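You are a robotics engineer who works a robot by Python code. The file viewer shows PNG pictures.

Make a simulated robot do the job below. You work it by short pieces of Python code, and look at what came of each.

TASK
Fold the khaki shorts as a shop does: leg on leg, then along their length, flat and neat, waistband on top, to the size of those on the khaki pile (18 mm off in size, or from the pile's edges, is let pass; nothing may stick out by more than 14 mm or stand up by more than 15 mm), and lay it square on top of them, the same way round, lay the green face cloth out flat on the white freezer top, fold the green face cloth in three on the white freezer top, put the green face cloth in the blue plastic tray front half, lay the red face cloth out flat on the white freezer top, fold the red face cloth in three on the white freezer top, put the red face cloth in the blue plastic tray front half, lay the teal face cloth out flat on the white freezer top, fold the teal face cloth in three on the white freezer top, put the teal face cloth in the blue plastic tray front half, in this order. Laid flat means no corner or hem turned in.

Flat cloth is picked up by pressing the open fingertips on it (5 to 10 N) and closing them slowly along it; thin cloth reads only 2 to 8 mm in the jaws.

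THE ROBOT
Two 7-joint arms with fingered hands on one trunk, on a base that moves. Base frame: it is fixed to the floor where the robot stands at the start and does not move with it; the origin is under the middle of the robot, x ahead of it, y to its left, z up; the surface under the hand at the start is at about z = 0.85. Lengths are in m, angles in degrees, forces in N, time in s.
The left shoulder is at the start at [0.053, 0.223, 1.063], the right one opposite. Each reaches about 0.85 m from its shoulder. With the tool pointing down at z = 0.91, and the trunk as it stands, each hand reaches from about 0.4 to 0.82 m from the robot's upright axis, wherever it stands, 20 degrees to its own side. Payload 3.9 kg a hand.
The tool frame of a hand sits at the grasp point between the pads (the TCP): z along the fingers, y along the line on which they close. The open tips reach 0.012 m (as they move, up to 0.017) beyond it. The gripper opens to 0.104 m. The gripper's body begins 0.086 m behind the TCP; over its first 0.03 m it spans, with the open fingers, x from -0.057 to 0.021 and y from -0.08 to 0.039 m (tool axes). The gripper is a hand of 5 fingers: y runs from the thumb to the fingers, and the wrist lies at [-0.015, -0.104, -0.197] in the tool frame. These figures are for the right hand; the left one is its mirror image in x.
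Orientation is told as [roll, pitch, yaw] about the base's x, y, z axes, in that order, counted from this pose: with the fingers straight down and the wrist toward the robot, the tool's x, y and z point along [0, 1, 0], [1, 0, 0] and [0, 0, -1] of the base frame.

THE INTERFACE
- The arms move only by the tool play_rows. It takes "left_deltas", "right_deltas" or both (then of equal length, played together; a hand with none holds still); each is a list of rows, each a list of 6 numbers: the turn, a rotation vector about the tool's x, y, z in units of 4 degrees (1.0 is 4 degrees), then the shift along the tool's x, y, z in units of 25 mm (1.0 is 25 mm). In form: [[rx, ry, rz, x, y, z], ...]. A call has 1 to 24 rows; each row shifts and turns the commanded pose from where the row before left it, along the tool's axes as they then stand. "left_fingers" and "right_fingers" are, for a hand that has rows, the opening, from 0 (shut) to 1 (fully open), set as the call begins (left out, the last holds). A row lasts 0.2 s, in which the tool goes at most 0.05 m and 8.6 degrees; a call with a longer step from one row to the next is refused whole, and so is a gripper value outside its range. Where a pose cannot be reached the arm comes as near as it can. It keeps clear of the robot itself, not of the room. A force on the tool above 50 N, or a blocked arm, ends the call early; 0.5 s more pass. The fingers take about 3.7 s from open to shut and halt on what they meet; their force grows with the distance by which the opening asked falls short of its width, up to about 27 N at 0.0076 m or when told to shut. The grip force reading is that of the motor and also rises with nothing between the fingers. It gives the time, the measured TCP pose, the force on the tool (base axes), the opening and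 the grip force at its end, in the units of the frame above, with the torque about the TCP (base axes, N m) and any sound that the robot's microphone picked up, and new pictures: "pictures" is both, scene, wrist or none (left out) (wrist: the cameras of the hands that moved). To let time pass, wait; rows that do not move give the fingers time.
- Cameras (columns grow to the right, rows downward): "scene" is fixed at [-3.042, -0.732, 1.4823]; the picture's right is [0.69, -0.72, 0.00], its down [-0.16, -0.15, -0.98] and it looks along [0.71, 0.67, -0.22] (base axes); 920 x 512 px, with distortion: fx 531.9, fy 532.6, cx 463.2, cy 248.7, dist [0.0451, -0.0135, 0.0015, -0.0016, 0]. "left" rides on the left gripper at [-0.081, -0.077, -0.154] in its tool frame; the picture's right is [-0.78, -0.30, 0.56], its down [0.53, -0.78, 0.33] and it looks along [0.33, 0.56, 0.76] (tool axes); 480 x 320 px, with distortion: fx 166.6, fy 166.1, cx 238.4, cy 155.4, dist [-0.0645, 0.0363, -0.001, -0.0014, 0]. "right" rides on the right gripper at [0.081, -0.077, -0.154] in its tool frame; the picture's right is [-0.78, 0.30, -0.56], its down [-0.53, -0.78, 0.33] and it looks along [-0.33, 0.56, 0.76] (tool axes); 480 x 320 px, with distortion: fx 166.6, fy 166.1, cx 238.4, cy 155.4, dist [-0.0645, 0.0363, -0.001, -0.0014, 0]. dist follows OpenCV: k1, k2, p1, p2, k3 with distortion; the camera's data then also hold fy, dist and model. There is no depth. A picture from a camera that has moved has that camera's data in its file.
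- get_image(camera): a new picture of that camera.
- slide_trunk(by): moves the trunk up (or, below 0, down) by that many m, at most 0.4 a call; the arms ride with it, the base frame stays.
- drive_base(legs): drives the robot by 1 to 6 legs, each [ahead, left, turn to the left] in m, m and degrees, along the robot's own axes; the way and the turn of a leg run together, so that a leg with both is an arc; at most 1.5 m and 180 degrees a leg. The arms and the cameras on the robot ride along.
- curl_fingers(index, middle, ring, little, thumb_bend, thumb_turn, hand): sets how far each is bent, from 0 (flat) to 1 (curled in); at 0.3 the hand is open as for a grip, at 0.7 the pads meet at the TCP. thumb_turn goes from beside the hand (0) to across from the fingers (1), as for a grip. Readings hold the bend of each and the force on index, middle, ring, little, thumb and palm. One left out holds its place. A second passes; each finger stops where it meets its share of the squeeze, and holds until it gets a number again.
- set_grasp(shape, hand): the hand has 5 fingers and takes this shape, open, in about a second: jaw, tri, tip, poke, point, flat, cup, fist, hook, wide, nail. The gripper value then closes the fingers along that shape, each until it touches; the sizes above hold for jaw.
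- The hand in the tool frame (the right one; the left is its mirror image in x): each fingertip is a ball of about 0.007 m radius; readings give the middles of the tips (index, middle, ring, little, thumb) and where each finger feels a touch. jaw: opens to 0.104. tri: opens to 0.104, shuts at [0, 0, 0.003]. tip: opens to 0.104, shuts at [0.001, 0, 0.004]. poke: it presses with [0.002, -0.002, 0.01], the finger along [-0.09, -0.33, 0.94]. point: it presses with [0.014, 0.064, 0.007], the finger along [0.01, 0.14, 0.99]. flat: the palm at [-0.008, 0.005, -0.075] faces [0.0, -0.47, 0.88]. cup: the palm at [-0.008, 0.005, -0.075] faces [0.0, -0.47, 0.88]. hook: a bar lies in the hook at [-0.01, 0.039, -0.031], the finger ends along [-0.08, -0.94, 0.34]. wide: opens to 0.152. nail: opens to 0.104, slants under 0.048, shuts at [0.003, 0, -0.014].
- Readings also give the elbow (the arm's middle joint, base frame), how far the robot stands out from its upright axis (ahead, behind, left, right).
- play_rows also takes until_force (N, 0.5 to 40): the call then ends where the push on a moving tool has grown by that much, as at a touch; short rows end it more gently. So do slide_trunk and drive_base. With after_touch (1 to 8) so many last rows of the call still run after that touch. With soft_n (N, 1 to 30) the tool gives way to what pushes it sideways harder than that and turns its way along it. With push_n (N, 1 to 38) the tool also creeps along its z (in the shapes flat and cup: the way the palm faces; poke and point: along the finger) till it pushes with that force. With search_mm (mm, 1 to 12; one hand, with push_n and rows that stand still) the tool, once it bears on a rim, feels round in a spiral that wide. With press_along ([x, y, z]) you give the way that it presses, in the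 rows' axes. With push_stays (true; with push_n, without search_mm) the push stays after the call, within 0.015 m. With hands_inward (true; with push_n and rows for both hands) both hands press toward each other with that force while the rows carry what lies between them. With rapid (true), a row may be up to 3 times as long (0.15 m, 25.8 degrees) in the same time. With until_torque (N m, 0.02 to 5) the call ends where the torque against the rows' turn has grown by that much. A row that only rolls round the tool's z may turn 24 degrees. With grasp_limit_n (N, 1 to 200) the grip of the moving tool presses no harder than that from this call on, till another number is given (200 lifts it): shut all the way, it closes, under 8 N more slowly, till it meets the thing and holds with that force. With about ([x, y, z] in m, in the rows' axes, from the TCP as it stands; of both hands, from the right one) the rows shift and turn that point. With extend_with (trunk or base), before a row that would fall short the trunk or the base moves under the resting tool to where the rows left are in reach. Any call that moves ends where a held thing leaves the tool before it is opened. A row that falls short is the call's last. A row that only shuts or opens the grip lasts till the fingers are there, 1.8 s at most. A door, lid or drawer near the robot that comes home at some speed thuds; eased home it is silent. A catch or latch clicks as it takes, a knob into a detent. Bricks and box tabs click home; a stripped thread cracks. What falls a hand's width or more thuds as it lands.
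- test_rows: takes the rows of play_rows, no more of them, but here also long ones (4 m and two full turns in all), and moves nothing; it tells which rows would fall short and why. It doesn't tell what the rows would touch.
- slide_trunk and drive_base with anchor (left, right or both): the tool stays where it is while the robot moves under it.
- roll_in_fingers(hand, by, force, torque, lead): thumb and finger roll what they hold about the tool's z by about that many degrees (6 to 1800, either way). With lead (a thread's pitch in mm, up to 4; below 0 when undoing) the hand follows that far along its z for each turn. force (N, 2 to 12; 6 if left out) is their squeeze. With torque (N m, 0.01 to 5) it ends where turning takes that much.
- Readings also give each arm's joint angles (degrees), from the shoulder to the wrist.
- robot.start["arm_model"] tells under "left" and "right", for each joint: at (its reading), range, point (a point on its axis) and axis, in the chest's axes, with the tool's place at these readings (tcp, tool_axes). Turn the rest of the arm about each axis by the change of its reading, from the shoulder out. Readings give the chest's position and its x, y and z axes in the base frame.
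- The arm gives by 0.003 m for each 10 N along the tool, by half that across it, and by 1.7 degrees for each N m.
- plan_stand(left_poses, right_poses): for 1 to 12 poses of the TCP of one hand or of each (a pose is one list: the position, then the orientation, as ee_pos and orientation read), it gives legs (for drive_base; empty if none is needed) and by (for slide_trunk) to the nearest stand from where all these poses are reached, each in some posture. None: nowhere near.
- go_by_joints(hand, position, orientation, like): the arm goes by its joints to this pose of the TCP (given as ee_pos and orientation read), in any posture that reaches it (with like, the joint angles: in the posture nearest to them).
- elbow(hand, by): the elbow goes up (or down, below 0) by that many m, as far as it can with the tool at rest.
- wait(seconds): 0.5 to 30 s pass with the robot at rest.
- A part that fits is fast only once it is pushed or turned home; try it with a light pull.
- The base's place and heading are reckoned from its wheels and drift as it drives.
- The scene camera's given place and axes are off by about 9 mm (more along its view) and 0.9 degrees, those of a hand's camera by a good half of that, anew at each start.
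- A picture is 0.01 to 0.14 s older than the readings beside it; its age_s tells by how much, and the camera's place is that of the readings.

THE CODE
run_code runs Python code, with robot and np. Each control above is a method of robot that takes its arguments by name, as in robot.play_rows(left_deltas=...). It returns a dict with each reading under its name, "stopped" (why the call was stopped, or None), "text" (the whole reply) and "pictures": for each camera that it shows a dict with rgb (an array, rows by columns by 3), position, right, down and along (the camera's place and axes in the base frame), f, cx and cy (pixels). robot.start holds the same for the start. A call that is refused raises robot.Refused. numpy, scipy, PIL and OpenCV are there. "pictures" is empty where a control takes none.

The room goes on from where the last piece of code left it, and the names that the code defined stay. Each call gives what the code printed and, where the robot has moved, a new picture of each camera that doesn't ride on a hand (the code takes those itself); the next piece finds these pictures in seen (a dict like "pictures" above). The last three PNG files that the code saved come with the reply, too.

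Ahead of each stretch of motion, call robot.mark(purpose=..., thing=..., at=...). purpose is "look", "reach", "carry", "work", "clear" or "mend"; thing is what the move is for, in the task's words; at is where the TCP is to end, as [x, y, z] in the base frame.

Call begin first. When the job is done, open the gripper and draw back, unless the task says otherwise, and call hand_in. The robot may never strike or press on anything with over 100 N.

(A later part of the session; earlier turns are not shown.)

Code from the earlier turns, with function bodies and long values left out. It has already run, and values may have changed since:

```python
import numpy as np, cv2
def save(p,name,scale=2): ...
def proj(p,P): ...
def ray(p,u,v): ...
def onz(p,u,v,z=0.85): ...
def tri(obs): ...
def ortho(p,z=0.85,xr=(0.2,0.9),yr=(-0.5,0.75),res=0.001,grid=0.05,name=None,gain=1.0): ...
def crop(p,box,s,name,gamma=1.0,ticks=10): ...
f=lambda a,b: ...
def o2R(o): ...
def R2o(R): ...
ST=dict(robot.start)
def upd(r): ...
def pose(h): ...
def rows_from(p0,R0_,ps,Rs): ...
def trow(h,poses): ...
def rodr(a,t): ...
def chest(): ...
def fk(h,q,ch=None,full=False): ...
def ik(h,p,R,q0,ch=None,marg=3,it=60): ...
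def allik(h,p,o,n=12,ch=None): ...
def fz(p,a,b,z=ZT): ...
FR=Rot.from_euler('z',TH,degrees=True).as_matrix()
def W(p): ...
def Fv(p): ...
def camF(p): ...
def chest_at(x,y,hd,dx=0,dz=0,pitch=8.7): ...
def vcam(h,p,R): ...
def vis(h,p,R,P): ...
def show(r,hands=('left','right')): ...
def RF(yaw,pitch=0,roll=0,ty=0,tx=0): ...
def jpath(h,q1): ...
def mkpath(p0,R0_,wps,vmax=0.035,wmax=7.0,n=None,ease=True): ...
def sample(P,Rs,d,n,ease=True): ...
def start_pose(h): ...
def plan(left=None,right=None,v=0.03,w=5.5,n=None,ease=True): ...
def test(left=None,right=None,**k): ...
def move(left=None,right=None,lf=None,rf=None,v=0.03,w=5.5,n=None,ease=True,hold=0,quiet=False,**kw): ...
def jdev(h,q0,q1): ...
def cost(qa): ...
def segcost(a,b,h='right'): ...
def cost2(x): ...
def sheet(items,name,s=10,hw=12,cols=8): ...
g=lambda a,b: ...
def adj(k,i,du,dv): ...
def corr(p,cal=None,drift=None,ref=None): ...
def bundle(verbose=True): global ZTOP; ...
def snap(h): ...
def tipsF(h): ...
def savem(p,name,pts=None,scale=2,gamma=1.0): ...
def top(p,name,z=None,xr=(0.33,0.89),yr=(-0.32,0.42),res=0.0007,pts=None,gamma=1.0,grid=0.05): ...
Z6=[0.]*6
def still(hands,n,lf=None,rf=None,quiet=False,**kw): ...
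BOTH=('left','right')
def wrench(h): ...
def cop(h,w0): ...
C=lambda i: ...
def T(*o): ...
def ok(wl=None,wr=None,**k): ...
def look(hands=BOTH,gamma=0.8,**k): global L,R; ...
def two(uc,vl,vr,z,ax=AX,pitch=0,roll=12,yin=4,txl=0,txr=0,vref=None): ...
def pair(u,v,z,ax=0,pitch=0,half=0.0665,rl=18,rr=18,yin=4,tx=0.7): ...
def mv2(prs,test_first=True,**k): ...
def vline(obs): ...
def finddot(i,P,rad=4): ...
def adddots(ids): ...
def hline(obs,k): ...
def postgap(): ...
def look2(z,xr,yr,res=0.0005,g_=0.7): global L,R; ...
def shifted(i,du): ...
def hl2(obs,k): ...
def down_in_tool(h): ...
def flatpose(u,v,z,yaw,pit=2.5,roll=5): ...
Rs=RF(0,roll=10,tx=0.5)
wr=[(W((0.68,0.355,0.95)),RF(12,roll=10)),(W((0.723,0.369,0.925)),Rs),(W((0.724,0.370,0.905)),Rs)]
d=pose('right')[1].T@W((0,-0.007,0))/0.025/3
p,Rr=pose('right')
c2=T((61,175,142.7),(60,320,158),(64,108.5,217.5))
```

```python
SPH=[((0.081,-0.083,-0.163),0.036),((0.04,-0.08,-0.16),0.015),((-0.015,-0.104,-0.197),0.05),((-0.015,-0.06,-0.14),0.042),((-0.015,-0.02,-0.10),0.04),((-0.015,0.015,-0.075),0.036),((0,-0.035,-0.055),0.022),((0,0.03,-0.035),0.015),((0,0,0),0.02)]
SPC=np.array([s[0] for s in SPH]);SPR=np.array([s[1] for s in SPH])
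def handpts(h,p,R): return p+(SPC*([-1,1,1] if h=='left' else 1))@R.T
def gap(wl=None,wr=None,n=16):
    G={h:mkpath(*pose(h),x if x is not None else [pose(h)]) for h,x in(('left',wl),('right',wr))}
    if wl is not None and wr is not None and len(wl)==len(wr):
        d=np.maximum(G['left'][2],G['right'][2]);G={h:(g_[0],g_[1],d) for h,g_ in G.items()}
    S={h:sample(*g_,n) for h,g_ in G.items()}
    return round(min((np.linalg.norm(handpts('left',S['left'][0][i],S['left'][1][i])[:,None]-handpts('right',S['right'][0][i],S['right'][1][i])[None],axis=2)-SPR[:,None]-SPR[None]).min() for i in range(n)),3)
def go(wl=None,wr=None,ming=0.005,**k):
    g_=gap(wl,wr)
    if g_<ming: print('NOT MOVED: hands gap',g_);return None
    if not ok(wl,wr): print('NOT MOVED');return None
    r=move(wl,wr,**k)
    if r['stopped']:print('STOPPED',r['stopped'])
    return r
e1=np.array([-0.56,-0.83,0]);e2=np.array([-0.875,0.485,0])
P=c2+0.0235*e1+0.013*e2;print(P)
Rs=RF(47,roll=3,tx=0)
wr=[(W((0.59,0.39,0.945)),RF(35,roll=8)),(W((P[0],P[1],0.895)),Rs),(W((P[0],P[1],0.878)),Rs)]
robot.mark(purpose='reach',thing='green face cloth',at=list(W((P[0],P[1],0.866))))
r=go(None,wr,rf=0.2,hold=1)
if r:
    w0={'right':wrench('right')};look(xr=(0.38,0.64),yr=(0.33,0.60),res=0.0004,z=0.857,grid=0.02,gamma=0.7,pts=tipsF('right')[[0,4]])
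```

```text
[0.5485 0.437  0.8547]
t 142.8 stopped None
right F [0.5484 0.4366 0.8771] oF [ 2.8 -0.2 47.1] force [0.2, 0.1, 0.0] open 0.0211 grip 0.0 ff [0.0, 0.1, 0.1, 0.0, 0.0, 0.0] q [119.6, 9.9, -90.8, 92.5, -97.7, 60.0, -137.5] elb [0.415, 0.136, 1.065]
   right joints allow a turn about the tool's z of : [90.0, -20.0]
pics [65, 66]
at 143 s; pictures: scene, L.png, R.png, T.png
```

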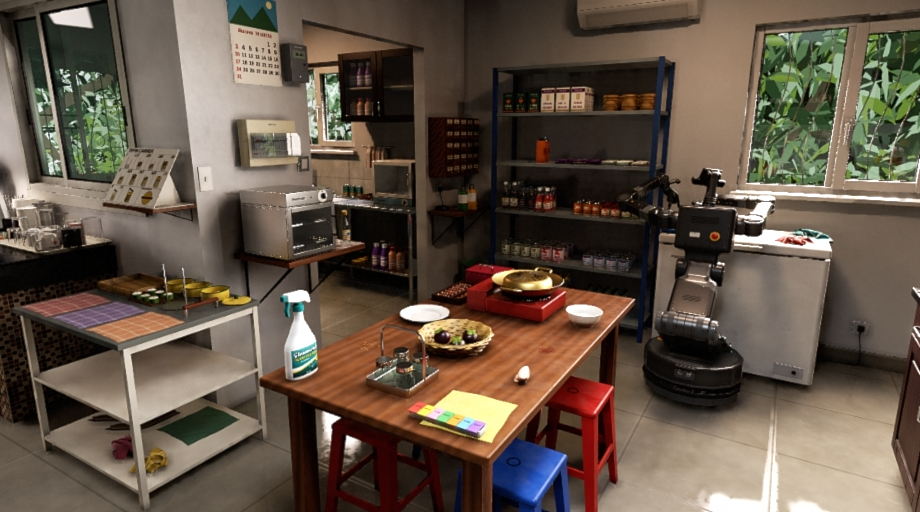

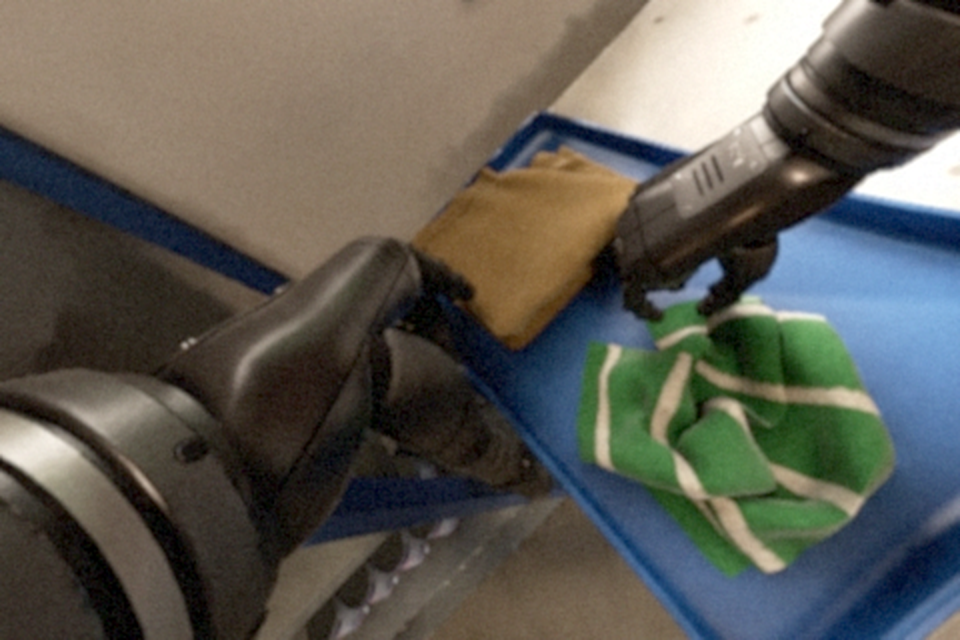

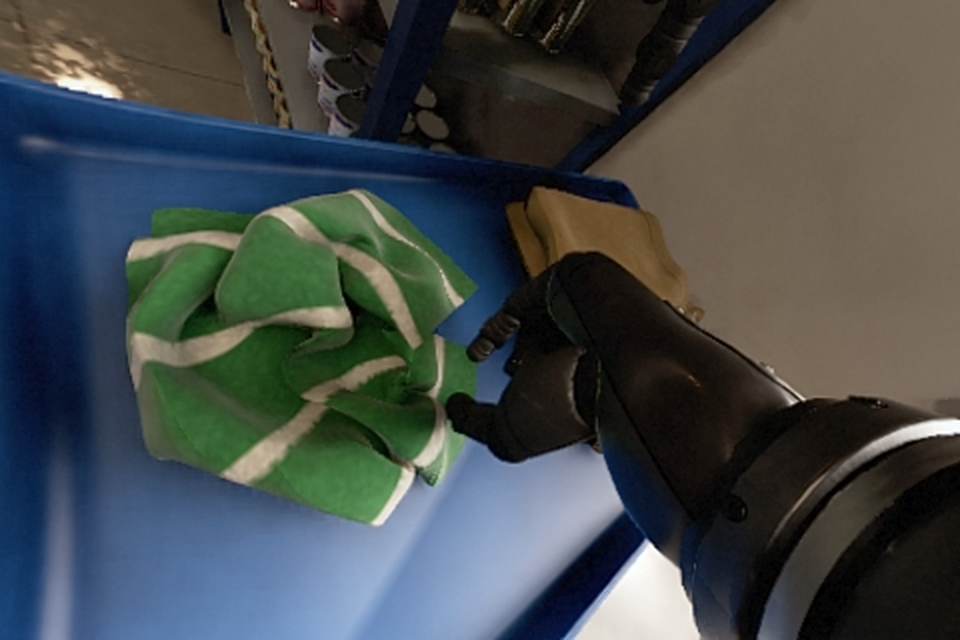

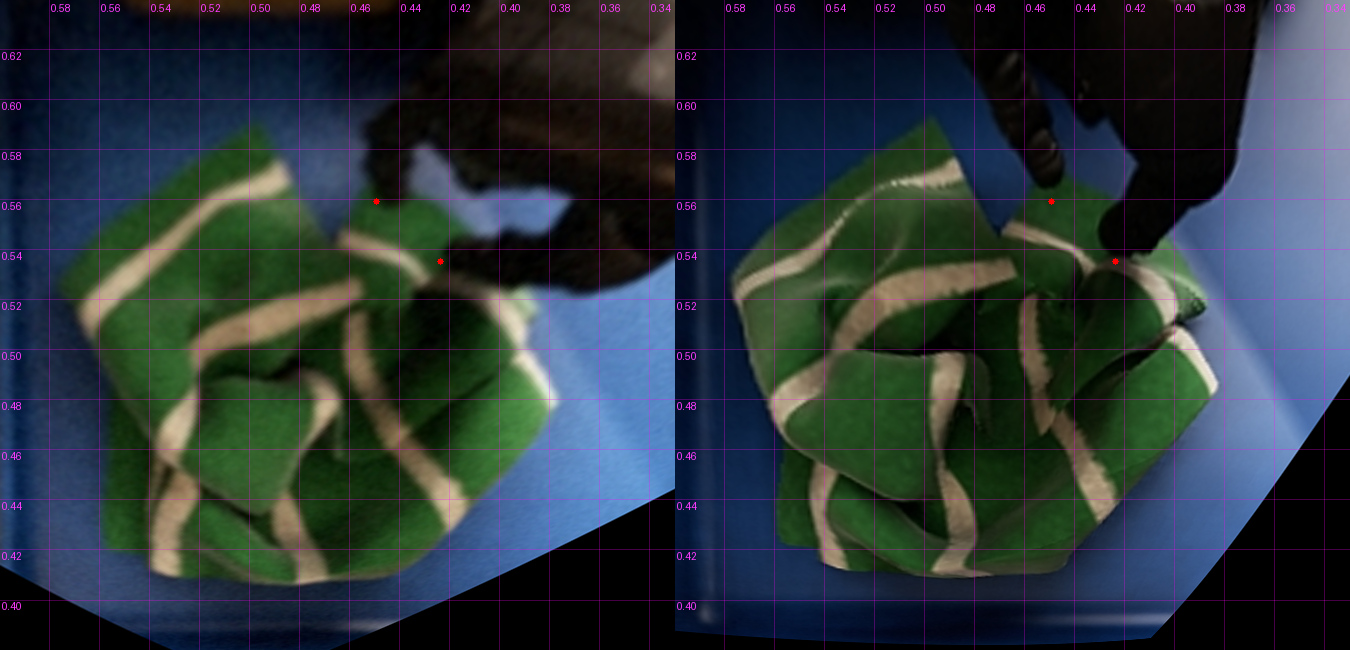

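```python
def copy_(h,w):
    F,T_=wrench(h);F=F-w[0];T_=T_-w[1]
    return (T_[0]/F[2]*1000 if abs(F[2])>1.5 else 0.),-F[2]
def press(hands,force=6,n=6,tol=0.6):
    kw_=dict(push_n=force)
    if len(hands)==1:kw_['press_along']=down_in_tool(hands[0])
    w={h:wrench(h) for h in hands}
    for k in range(3):
        still(hands,n if k==0 else 3,quiet=True,**kw_)
        if all(copy_(h,w[h])[1]>0.6*force for h in hands):break
    for k in range(2):
        c={h:copy_(h,w[h]) for h in hands};half={h:500*np.linalg.norm(np.array(ST[h+'_fingertips'][0])-ST[h+'_fingertips'][4]) for h in hands}
        print({h:(np.round(c[h],1).tolist(),round(half[h],1),round(float(Fv(pose(h)[0])[2]),4)) for h in hands})
        if all(abs(c[h][0])<tol*half[h] for h in hands) or k==1:break
        upd(robot.play_rows(**{h+'_deltas':[[float(-0.4*np.sign(c[h][0])) if abs(c[h][0])>=tol*half[h] else 0.,0,0,0,0,0],Z6] for h in hands},**kw_))
    return kw_
def pinch(hands,kw_,lim=12,n=5):
    r=still(hands,n,lf=0 if 'left' in hands else None,rf=0 if 'right' in hands else None,grasp_limit_n=lim,**kw_)
    for h in hands:print(h,'tips apart',round(np.linalg.norm(np.array(ST[h+'_fingertips'][0])-ST[h+'_fingertips'][4]),4))
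robot.mark(purpose='work',thing='green face cloth',at=list(W((P[0],P[1],0.866))))
kw_=press(('right',));print(tipsF('right')[[0,4]]);pinch(('right',),kw_)
R=snap('right');crop(R,(170,130,290,250),7,'R.png',0.7)
```

```text
{'right': ([-1.0, 5.3], np.float64(17.7), 0.8658)}
[[0.5596 0.4496 0.862 ]
 [0.5356 0.4237 0.8628]]
t 147.1 stopped None
right F [0.5483 0.4367 0.866 ] oF [ 2.9 -0.3 47. ] force [-0.4, 0.2, 5.5] open 0.0 grip 12.0 ff [0.1, 0.1, 0.0, 0.0, 0.1, 0.0] q [118.5, 10.0, -91.6, 93.0, -99.2, 59.0, -136.8] elb [0.417, 0.135, 1.058]
   left_mean force : [0.24, 0.41, -0.08]
   right_mean force : [-0.48, 0.11, 5.48]
   right joints allow a turn about the tool's z of : [90.0, -20.0]
right tips apart 0.0141
at 147 s; pictures: scene, R.png
```

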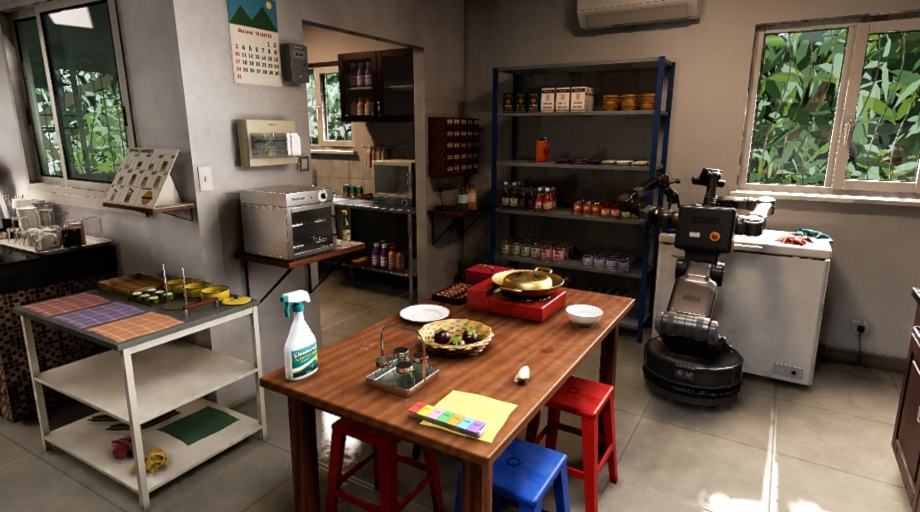

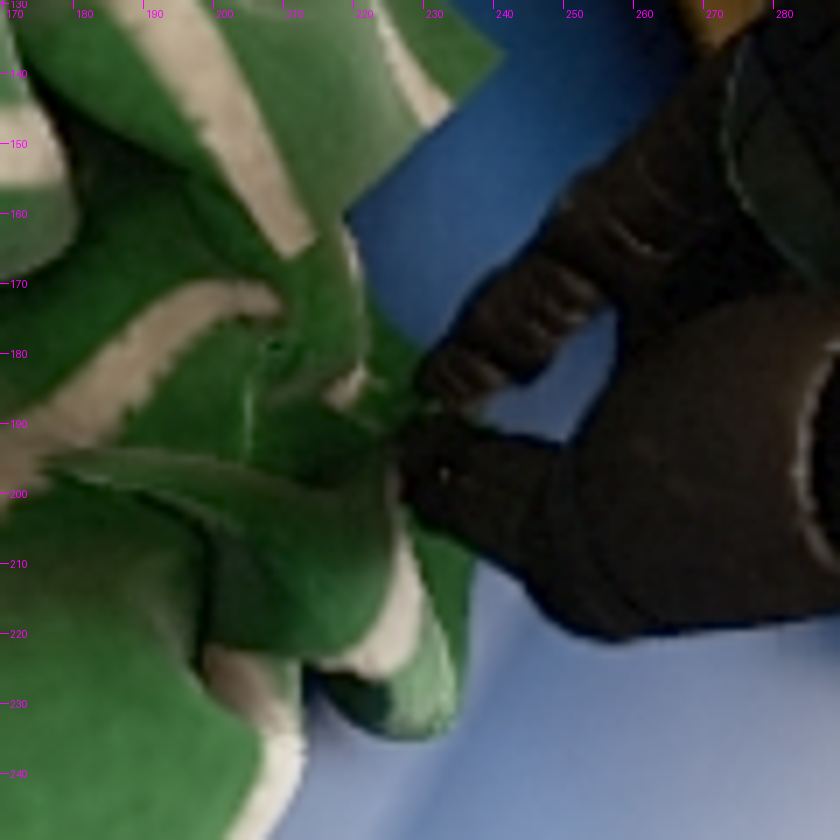

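```python
wr=[(W((0.549,0.43,0.895)),RF(44,roll=3)),(W((0.553,0.375,0.915)),RF(25,roll=8))]
robot.mark(purpose='work',thing='green face cloth',at=list(wr[-1][0]))
r=go(None,wr,n=9)
look(xr=(0.38,0.64),yr=(0.31,0.60),res=0.0004,z=0.857,grid=0.02,gamma=0.7)
```

```text
t 149.3 stopped None
right F [0.5534 0.3748 0.9117] oF [ 8.1  0.  25.2] force [0.1, 0.3, -0.7] open 0.0 grip 12.2 ff [0.1, 0.0, 0.0, 0.0, 0.0, 0.0] q [124.4, 18.8, -90.2, 101.2, -100.2, 67.3, -114.2] elb [0.41, 0.083, 1.088]
   right joints allow a turn about the tool's z of : [110.0, -40.0]
pics [68, 69]
at 149 s; pictures: scene, L.png, R.png, T.png
```

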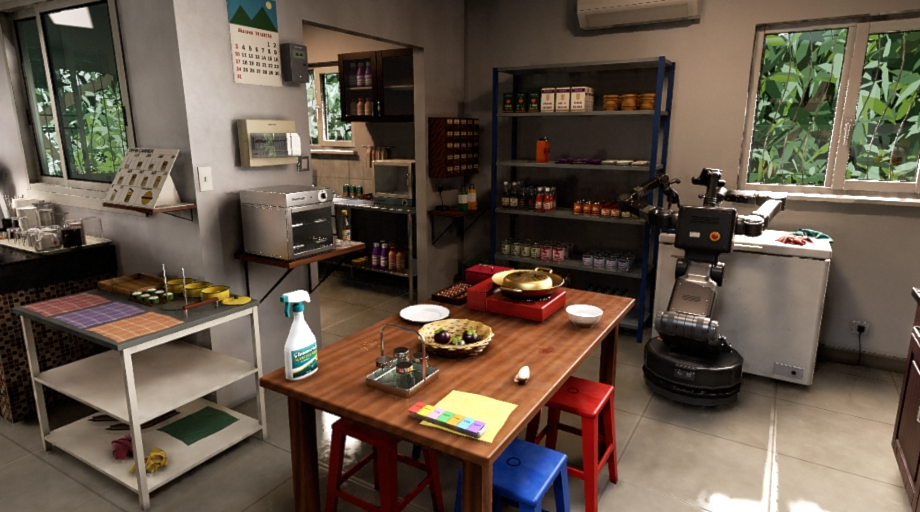

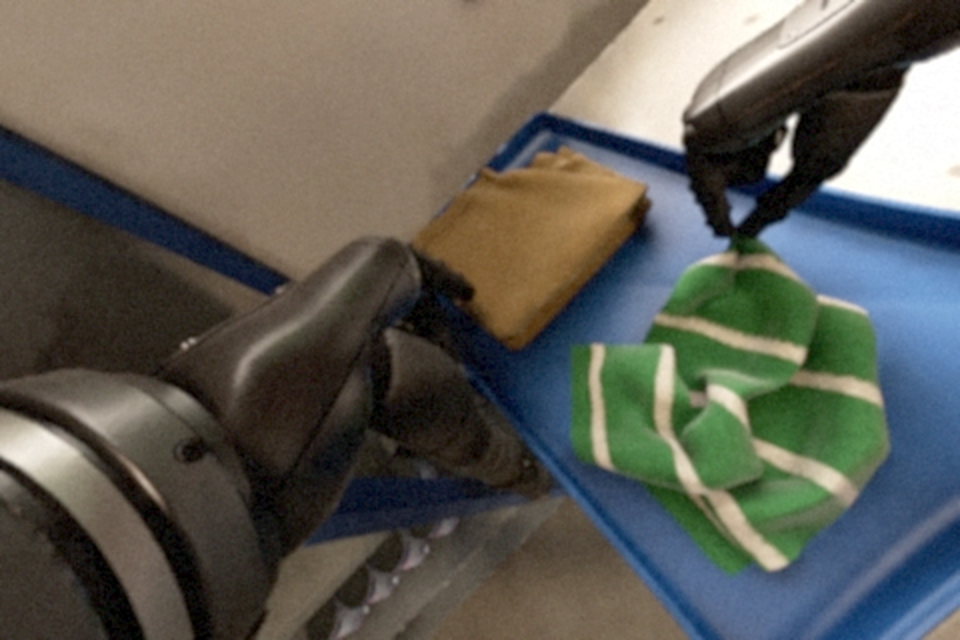

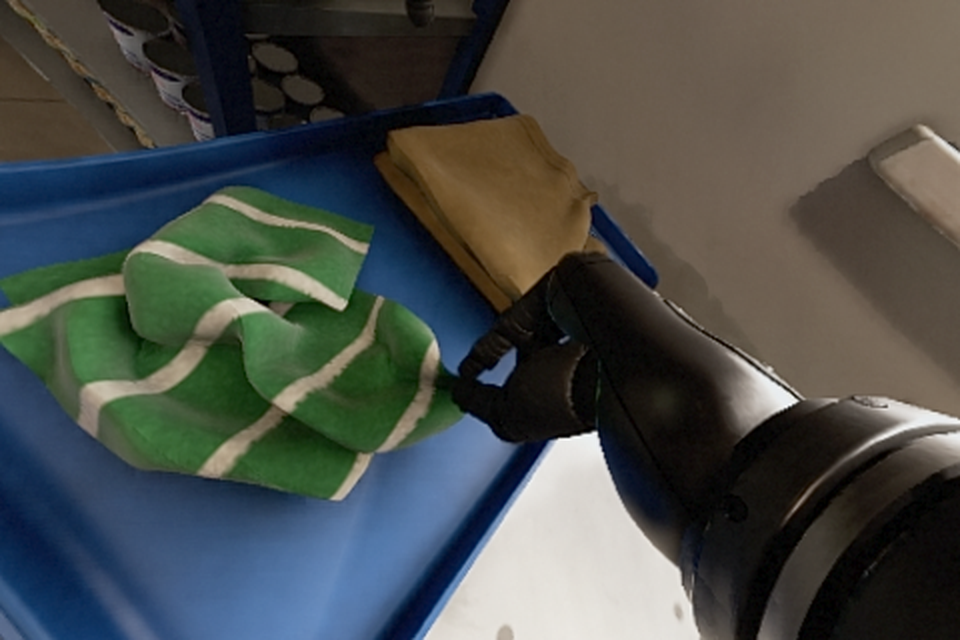

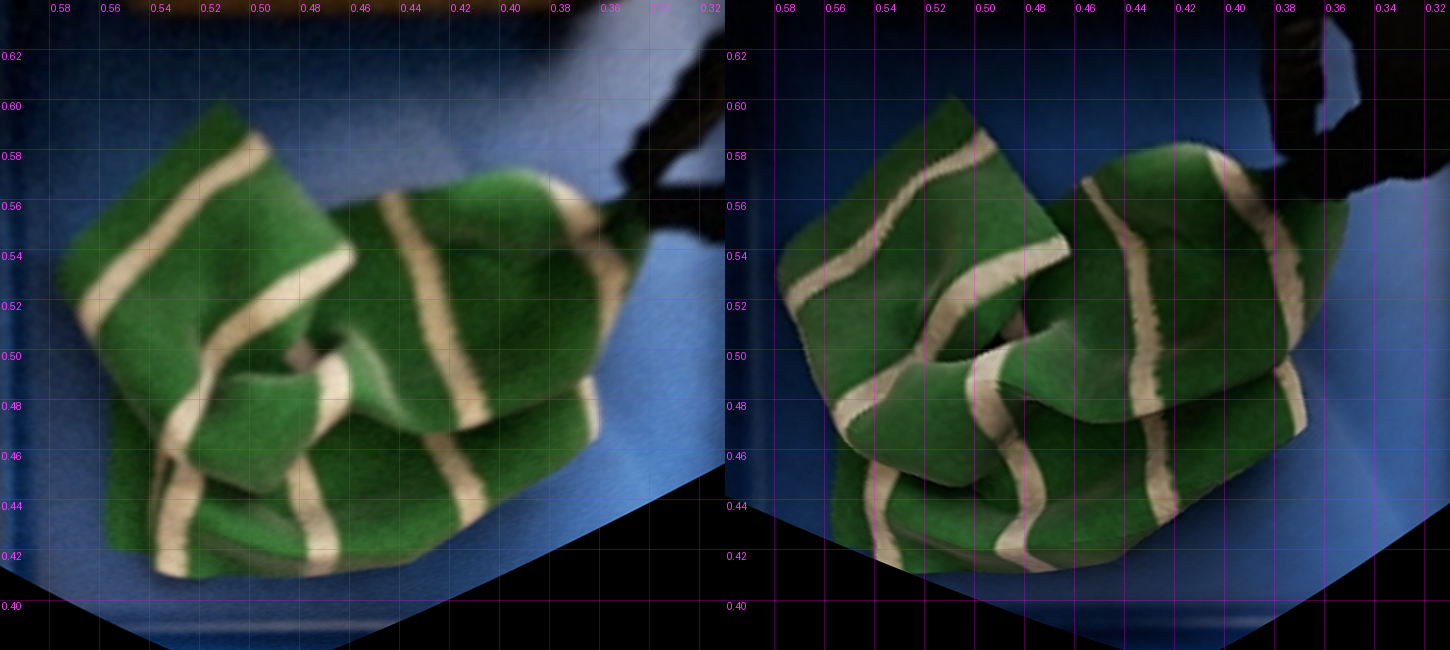

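```python
P=np.array([0.601,0.508,0])+0.0235*np.array([-0.66,0.75,0])+0.013*np.array([-0.79,-0.61,0])
Rs=RF(-49,roll=0,tx=0)
wl=[(W((P[0],P[1]+0.008,0.925)),RF(-44,roll=-3)),(W((P[0],P[1],0.878)),Rs)]
robot.mark(purpose='reach',thing='green face cloth',at=list(W((P[0],P[1],0.866))))
r=go(wl,None,lf=0.2,n=13,hold=1)
if r:
    postgap();print(tipsF('left')[[0,4]],ST['left_opening'])
    robot.mark(purpose='work',thing='green face cloth',at=list(W((P[0],P[1],0.866))))
    kw_=press(('left',));pinch(('left',),kw_)
    look(xr=(0.38,0.64),yr=(0.31,0.60),res=0.0004,z=0.857,grid=0.02,gamma=0.7)
```

```text
t 152.3 stopped None
left F [0.5755 0.5182 0.8775] oF [  0.1   0.3 -48.8] force [0.3, 0.1, 0.0] open 0.0202 grip 0.0 ff [0.0, 0.0, 0.0, 0.1, 0.1, 0.0] q [110.7, 60.1, -79.7, 104.8, 98.5, -67.1, -3.5] elb [0.117, 0.845, 1.004]
   left joints allow a turn about the tool's z of : [150.0, -190.0]
post gap 0.11674036733713464 [0.3 0.8 1. ] [0.52 0.6  1.08]
[[0.5863 0.5055 0.8739]
 [0.5642 0.5312 0.8745]] 0.0202
{'left': ([12.0, 6.3], np.float64(17.0), 0.8666)}
{'left': ([-19.5, 7.5], np.float64(17.0), 0.8672)}
t 157.4 stopped None
left F [0.575  0.5179 0.8669] oF [  0.3  -1.7 -48.8] force [-0.5, -1.2, 5.6] open 0.0 grip 12.2 ff [0.0, 0.0, 0.0, 0.0, 0.1, 0.1] q [108.4, 61.7, -79.4, 106.4, 97.4, -63.8, -3.9] elb [0.11, 0.848, 0.996]
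   left_mean force : [-0.53, -0.75, 5.37]
   right_mean force : [0.2, 0.51, -0.39]
   left joints allow a turn about the tool's z of : [160.0, -190.0]
left tips apart 0.0088
pics [70, 71]
at 157 s; pictures: scene, L.png, R.png, T.png
```

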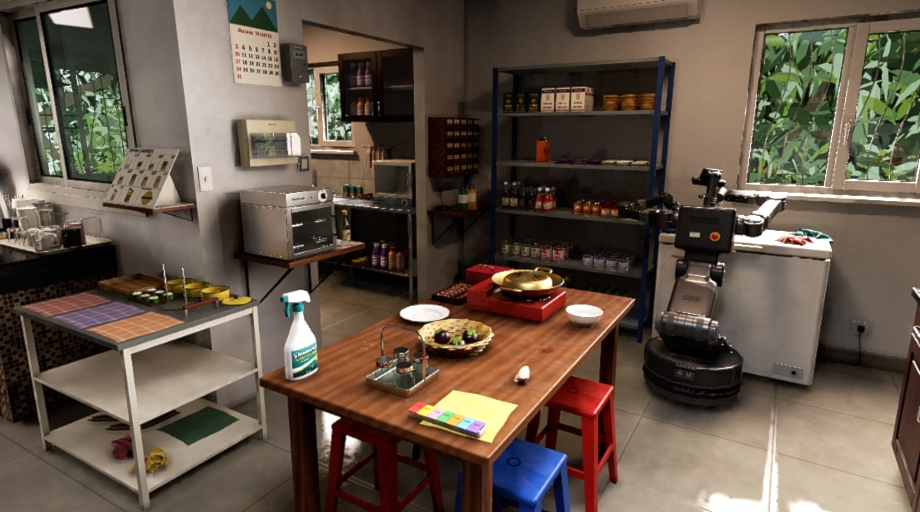

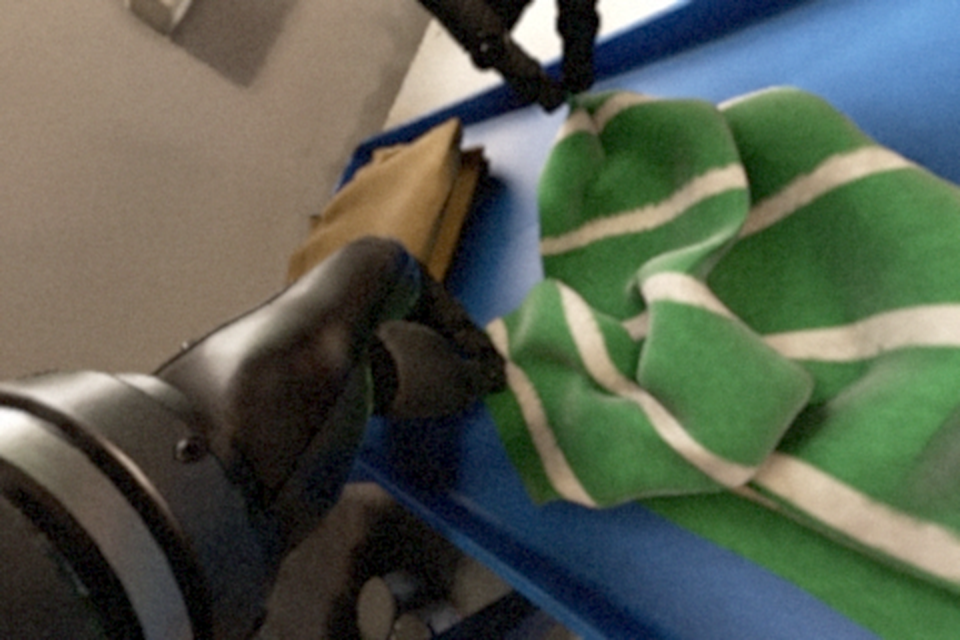

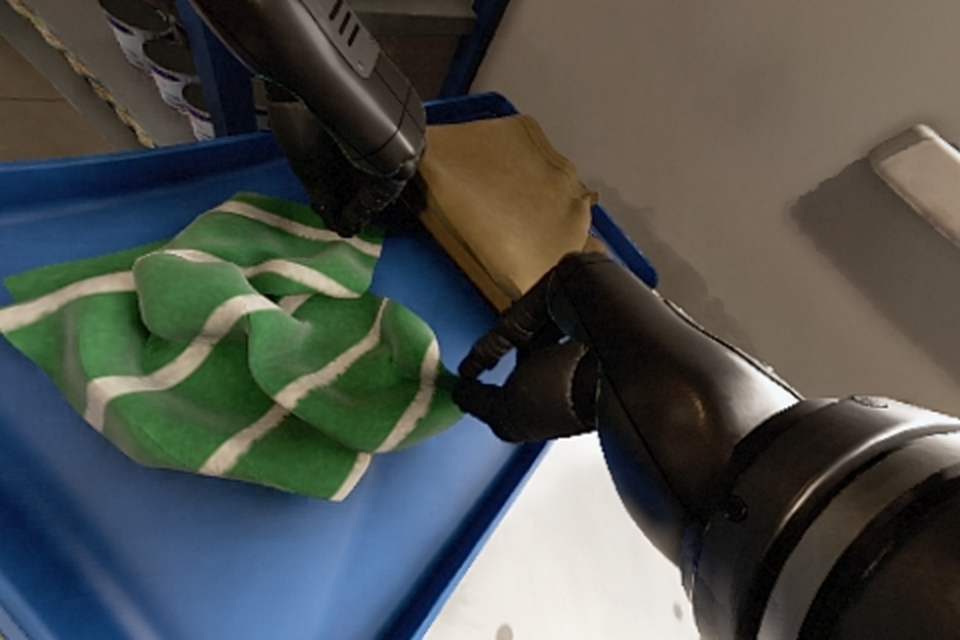

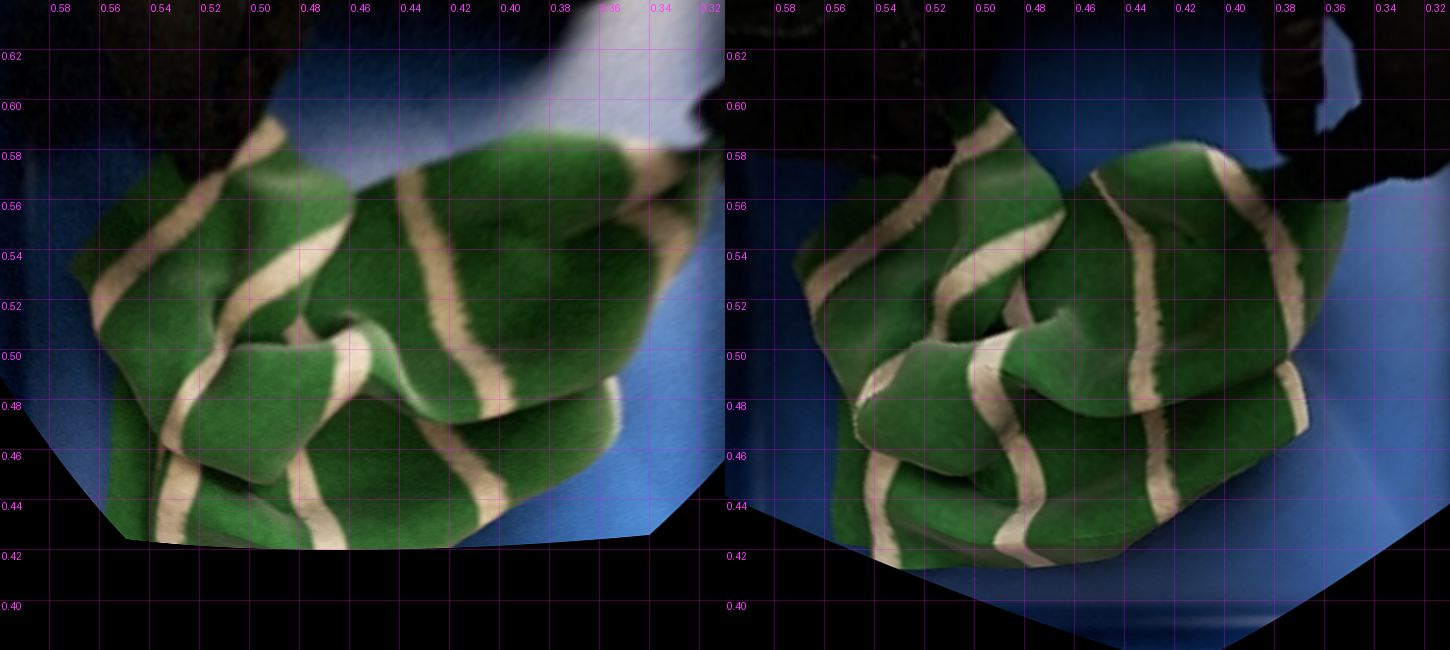

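```python
robot.mark(purpose='mend',thing='green face cloth',at=list(W((0.575,0.515,0.866))))
r=go([(W((0.570,0.525,0.897)),RF(-49,tx=-0.5))],None,n=3,quiet=True)
print('apart',np.linalg.norm(np.array(ST['left_fingertips'][0])-ST['left_fingertips'][4]))
look(xr=(0.46,0.66),yr=(0.40,0.60),res=0.0003,z=0.857,grid=0.02,gamma=0.55)
```

```text
apart 0.010181355508968341
pics [72, 73]
at 159 s; pictures: scene, L.png, R.png, T.png
```

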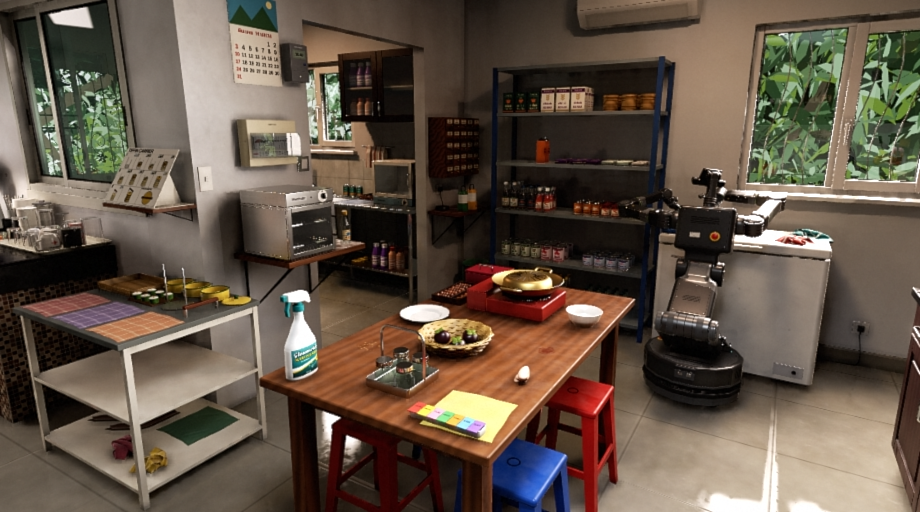

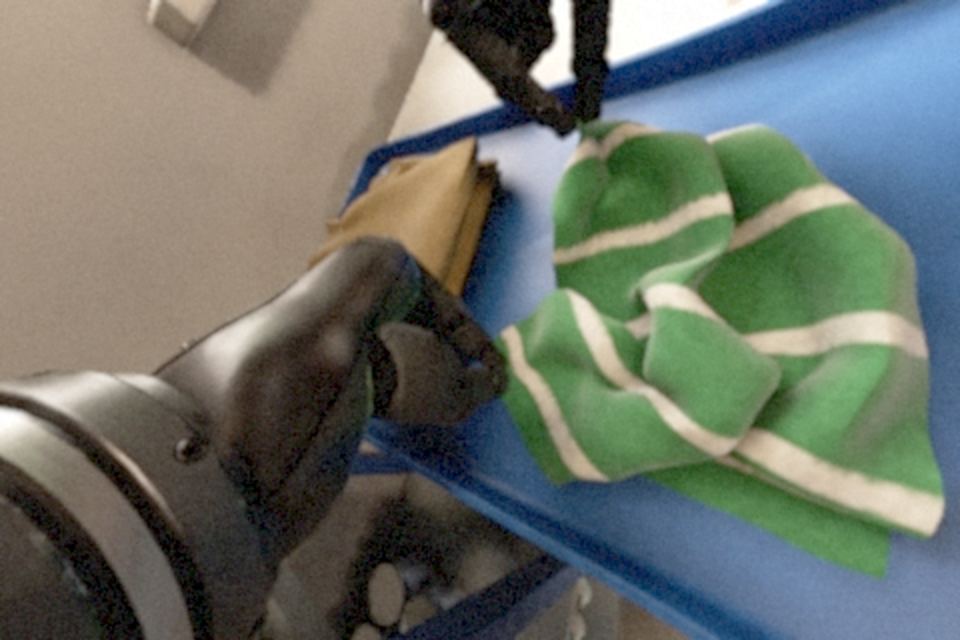

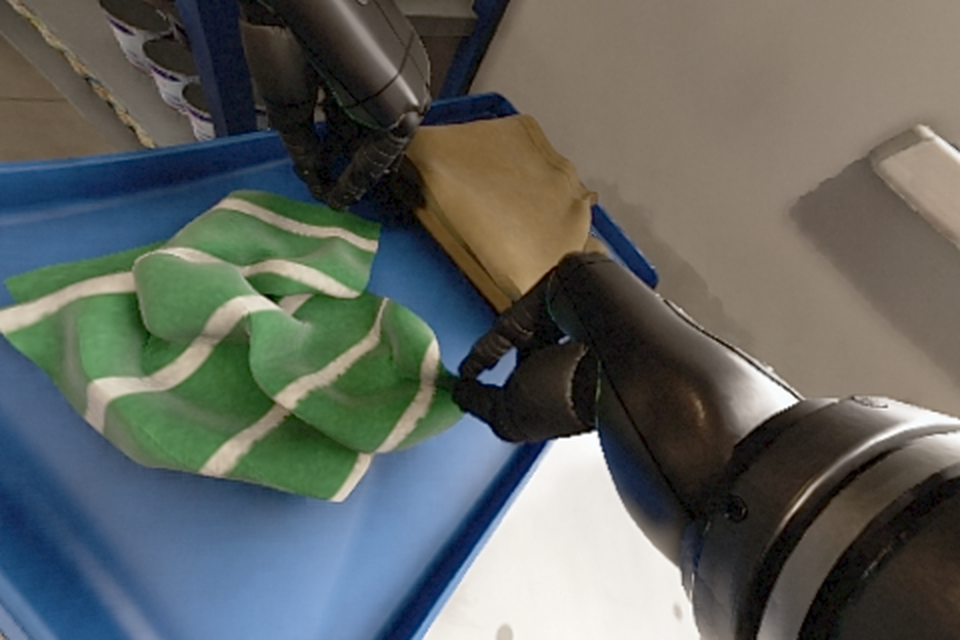

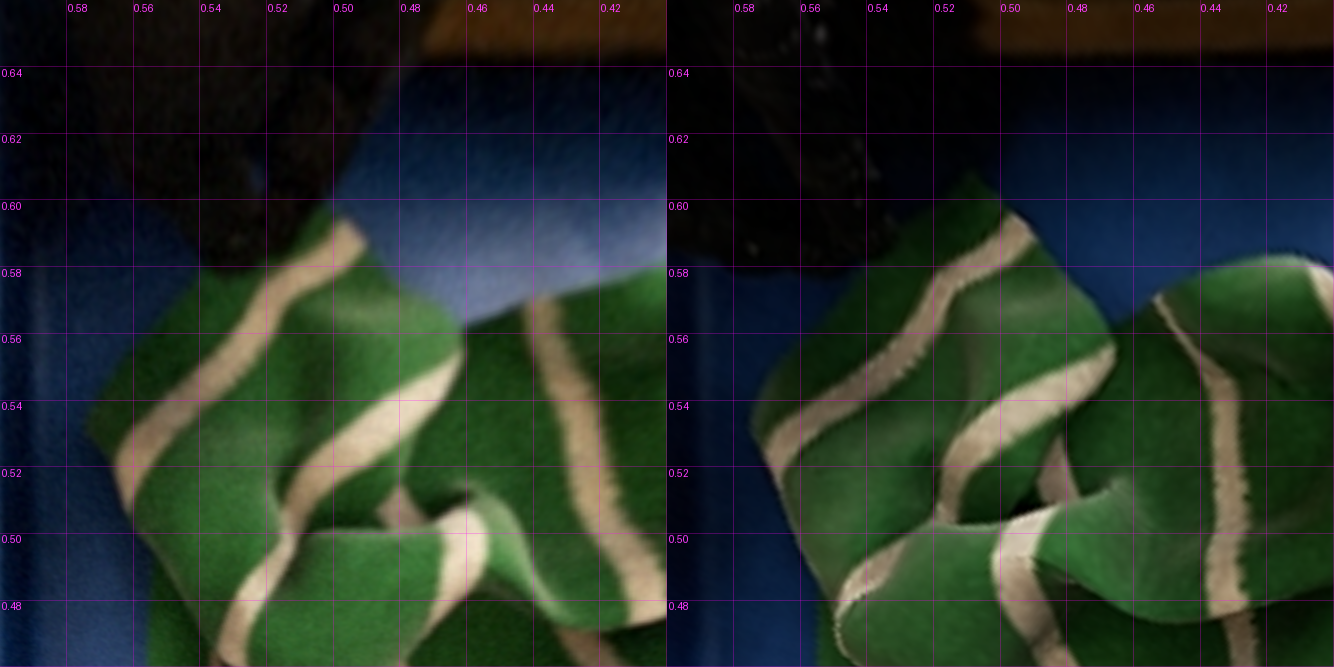

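```python
def press(hands,force=8,n=6,tol=0.8,step=0.12):
    kw_=dict(push_n=force)
    if len(hands)==1:kw_['press_along']=down_in_tool(hands[0])
    w={h:wrench(h) for h in hands}
    for k in range(3):
        still(hands,n if k==0 else 3,quiet=True,**kw_)
        if all(copy_(h,w[h])[1]>0.6*force for h in hands):break
    for k in range(3):
        c={h:copy_(h,w[h]) for h in hands};half={h:500*np.linalg.norm(np.array(ST[h+'_fingertips'][0])-ST[h+'_fingertips'][4]) for h in hands}
        print({h:(np.round(c[h],1).tolist(),round(half[h],1),round(float(Fv(pose(h)[0])[2]),4)) for h in hands})
        if all(abs(c[h][0])<tol*half[h] for h in hands) or k==2:break
        upd(robot.play_rows(**{h+'_deltas':[[float(-step*np.sign(c[h][0])) if abs(c[h][0])>=tol*half[h] else 0.,0,0,0,0,0],Z6] for h in hands},**kw_))
    return kw_
look2(0.856,(0.36,0.70),(0.28,0.62),res=0.0006)
for h in BOTH: print(h,np.round(Fv(pose(h)[0]),4),np.round(R2o(FR.T@pose(h)[1]),1),np.round(tipsF(h),4))
```

```text
pics 74 75
left [0.5702 0.5255 0.8931] [ -0.3  -0.3 -49. ] [[0.5711 0.5212 0.8892]
 [0.5752 0.5338 0.9483]
 [0.5847 0.5464 0.9557]
 [0.5932 0.5554 0.9613]
 [0.5679 0.5308 0.8906]]
right [0.5533 0.3748 0.9122] [ 8.1  0.  25.3] [[0.5567 0.3788 0.9093]
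 [0.5589 0.3589 0.9685]
 [0.5639 0.3416 0.9733]
 [0.5676 0.3303 0.9758]
 [0.5457 0.3708 0.9096]]
at 159 s; pictures: L.png, R.png, T.png
```

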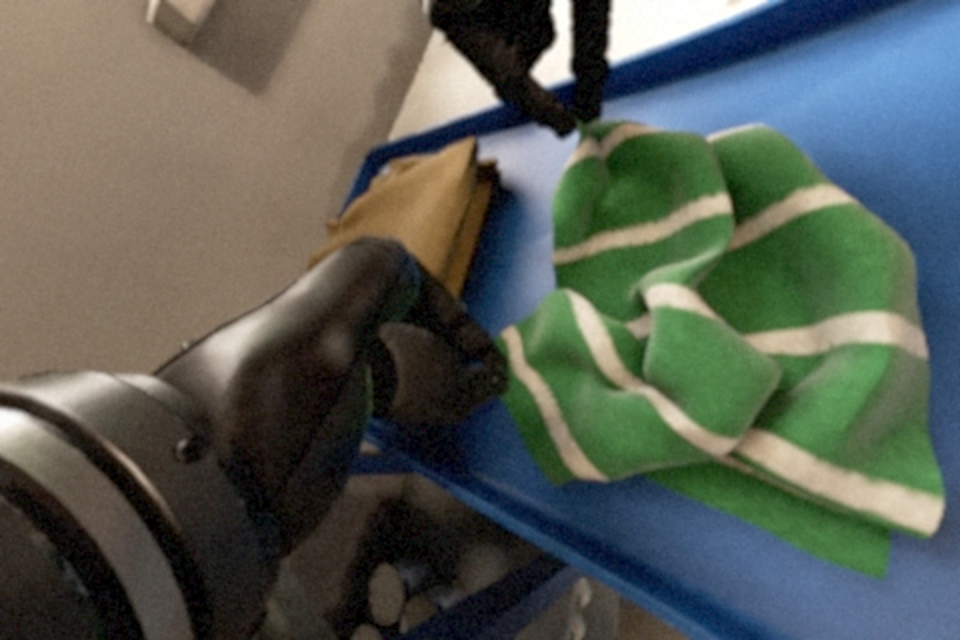

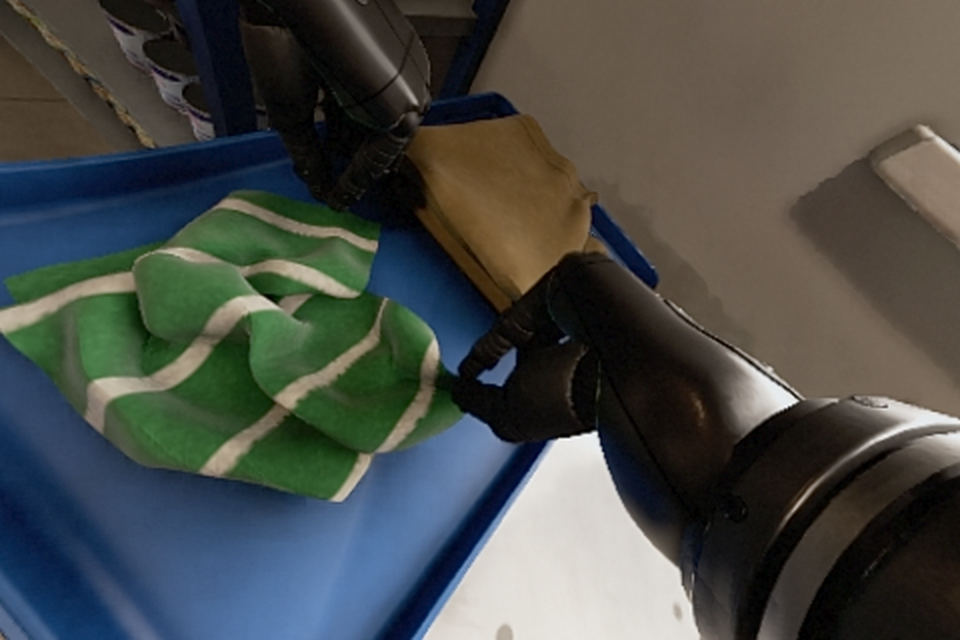

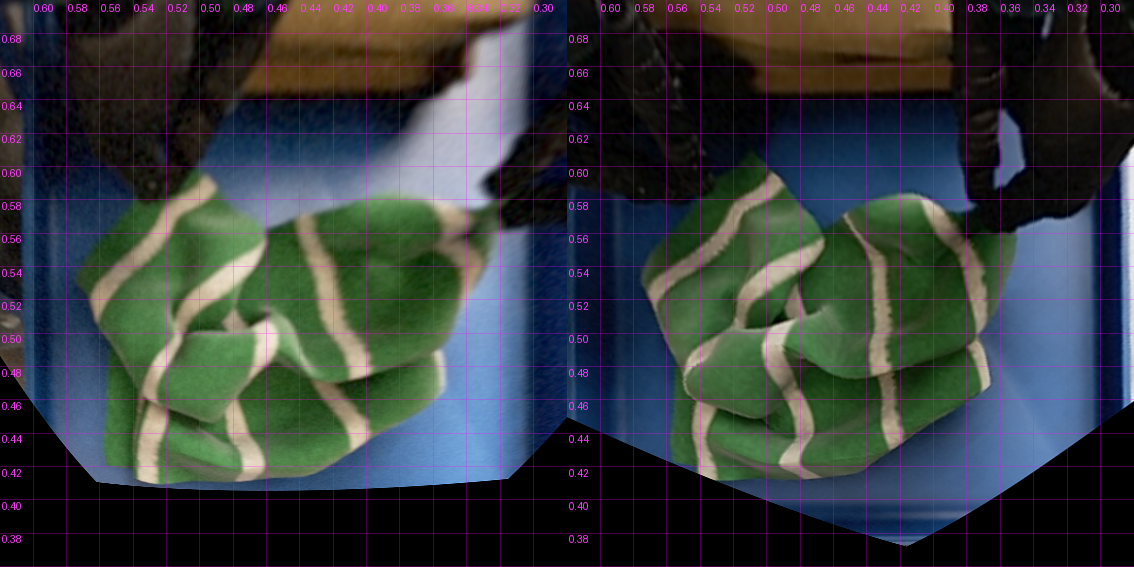

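```python
tgt=W((0.580,0.516,0.874))
robot.mark(purpose='mend',thing='green face cloth',at=[float(x) for x in tgt])
r=go([(W((0.578,0.518,0.889)),RF(-47,tx=-0.5)),(tgt,RF(-47,tx=-0.5))],None,lf=0.2,n=5)
kwL=press(['left'],8)
print(np.round(tipsF('left'),4))
look2(0.856,(0.46,0.66),(0.40,0.60),res=0.0004)
```

```text
t 160.2 stopped None
left F [0.5799 0.5162 0.8746] oF [  0.3  -0.4 -47.4] force [0.4, 0.0, 0.2] open 0.0218 grip 0.0 ff [0.0, 0.1, 0.0, 0.0, 0.1, 0.1] q [109.2, 59.9, -78.5, 105.1, 96.4, -66.4, -1.6] elb [0.119, 0.844, 0.999]
   left joints allow a turn about the tool's z of : [160.0, -190.0]
{'left': ([-21.8, 10.2], np.float64(17.5), 0.8669)}
{'left': ([11.9, 7.2], np.float64(17.2), 0.8666)}
[[0.5913 0.504  0.8624]
 [0.5852 0.5232 0.9137]
 [0.5942 0.5375 0.9219]
 [0.6033 0.5465 0.928 ]
 [0.5684 0.5296 0.8636]]
pics 76 77
at 163 s; pictures: scene, L.png, R.png, T.png
```

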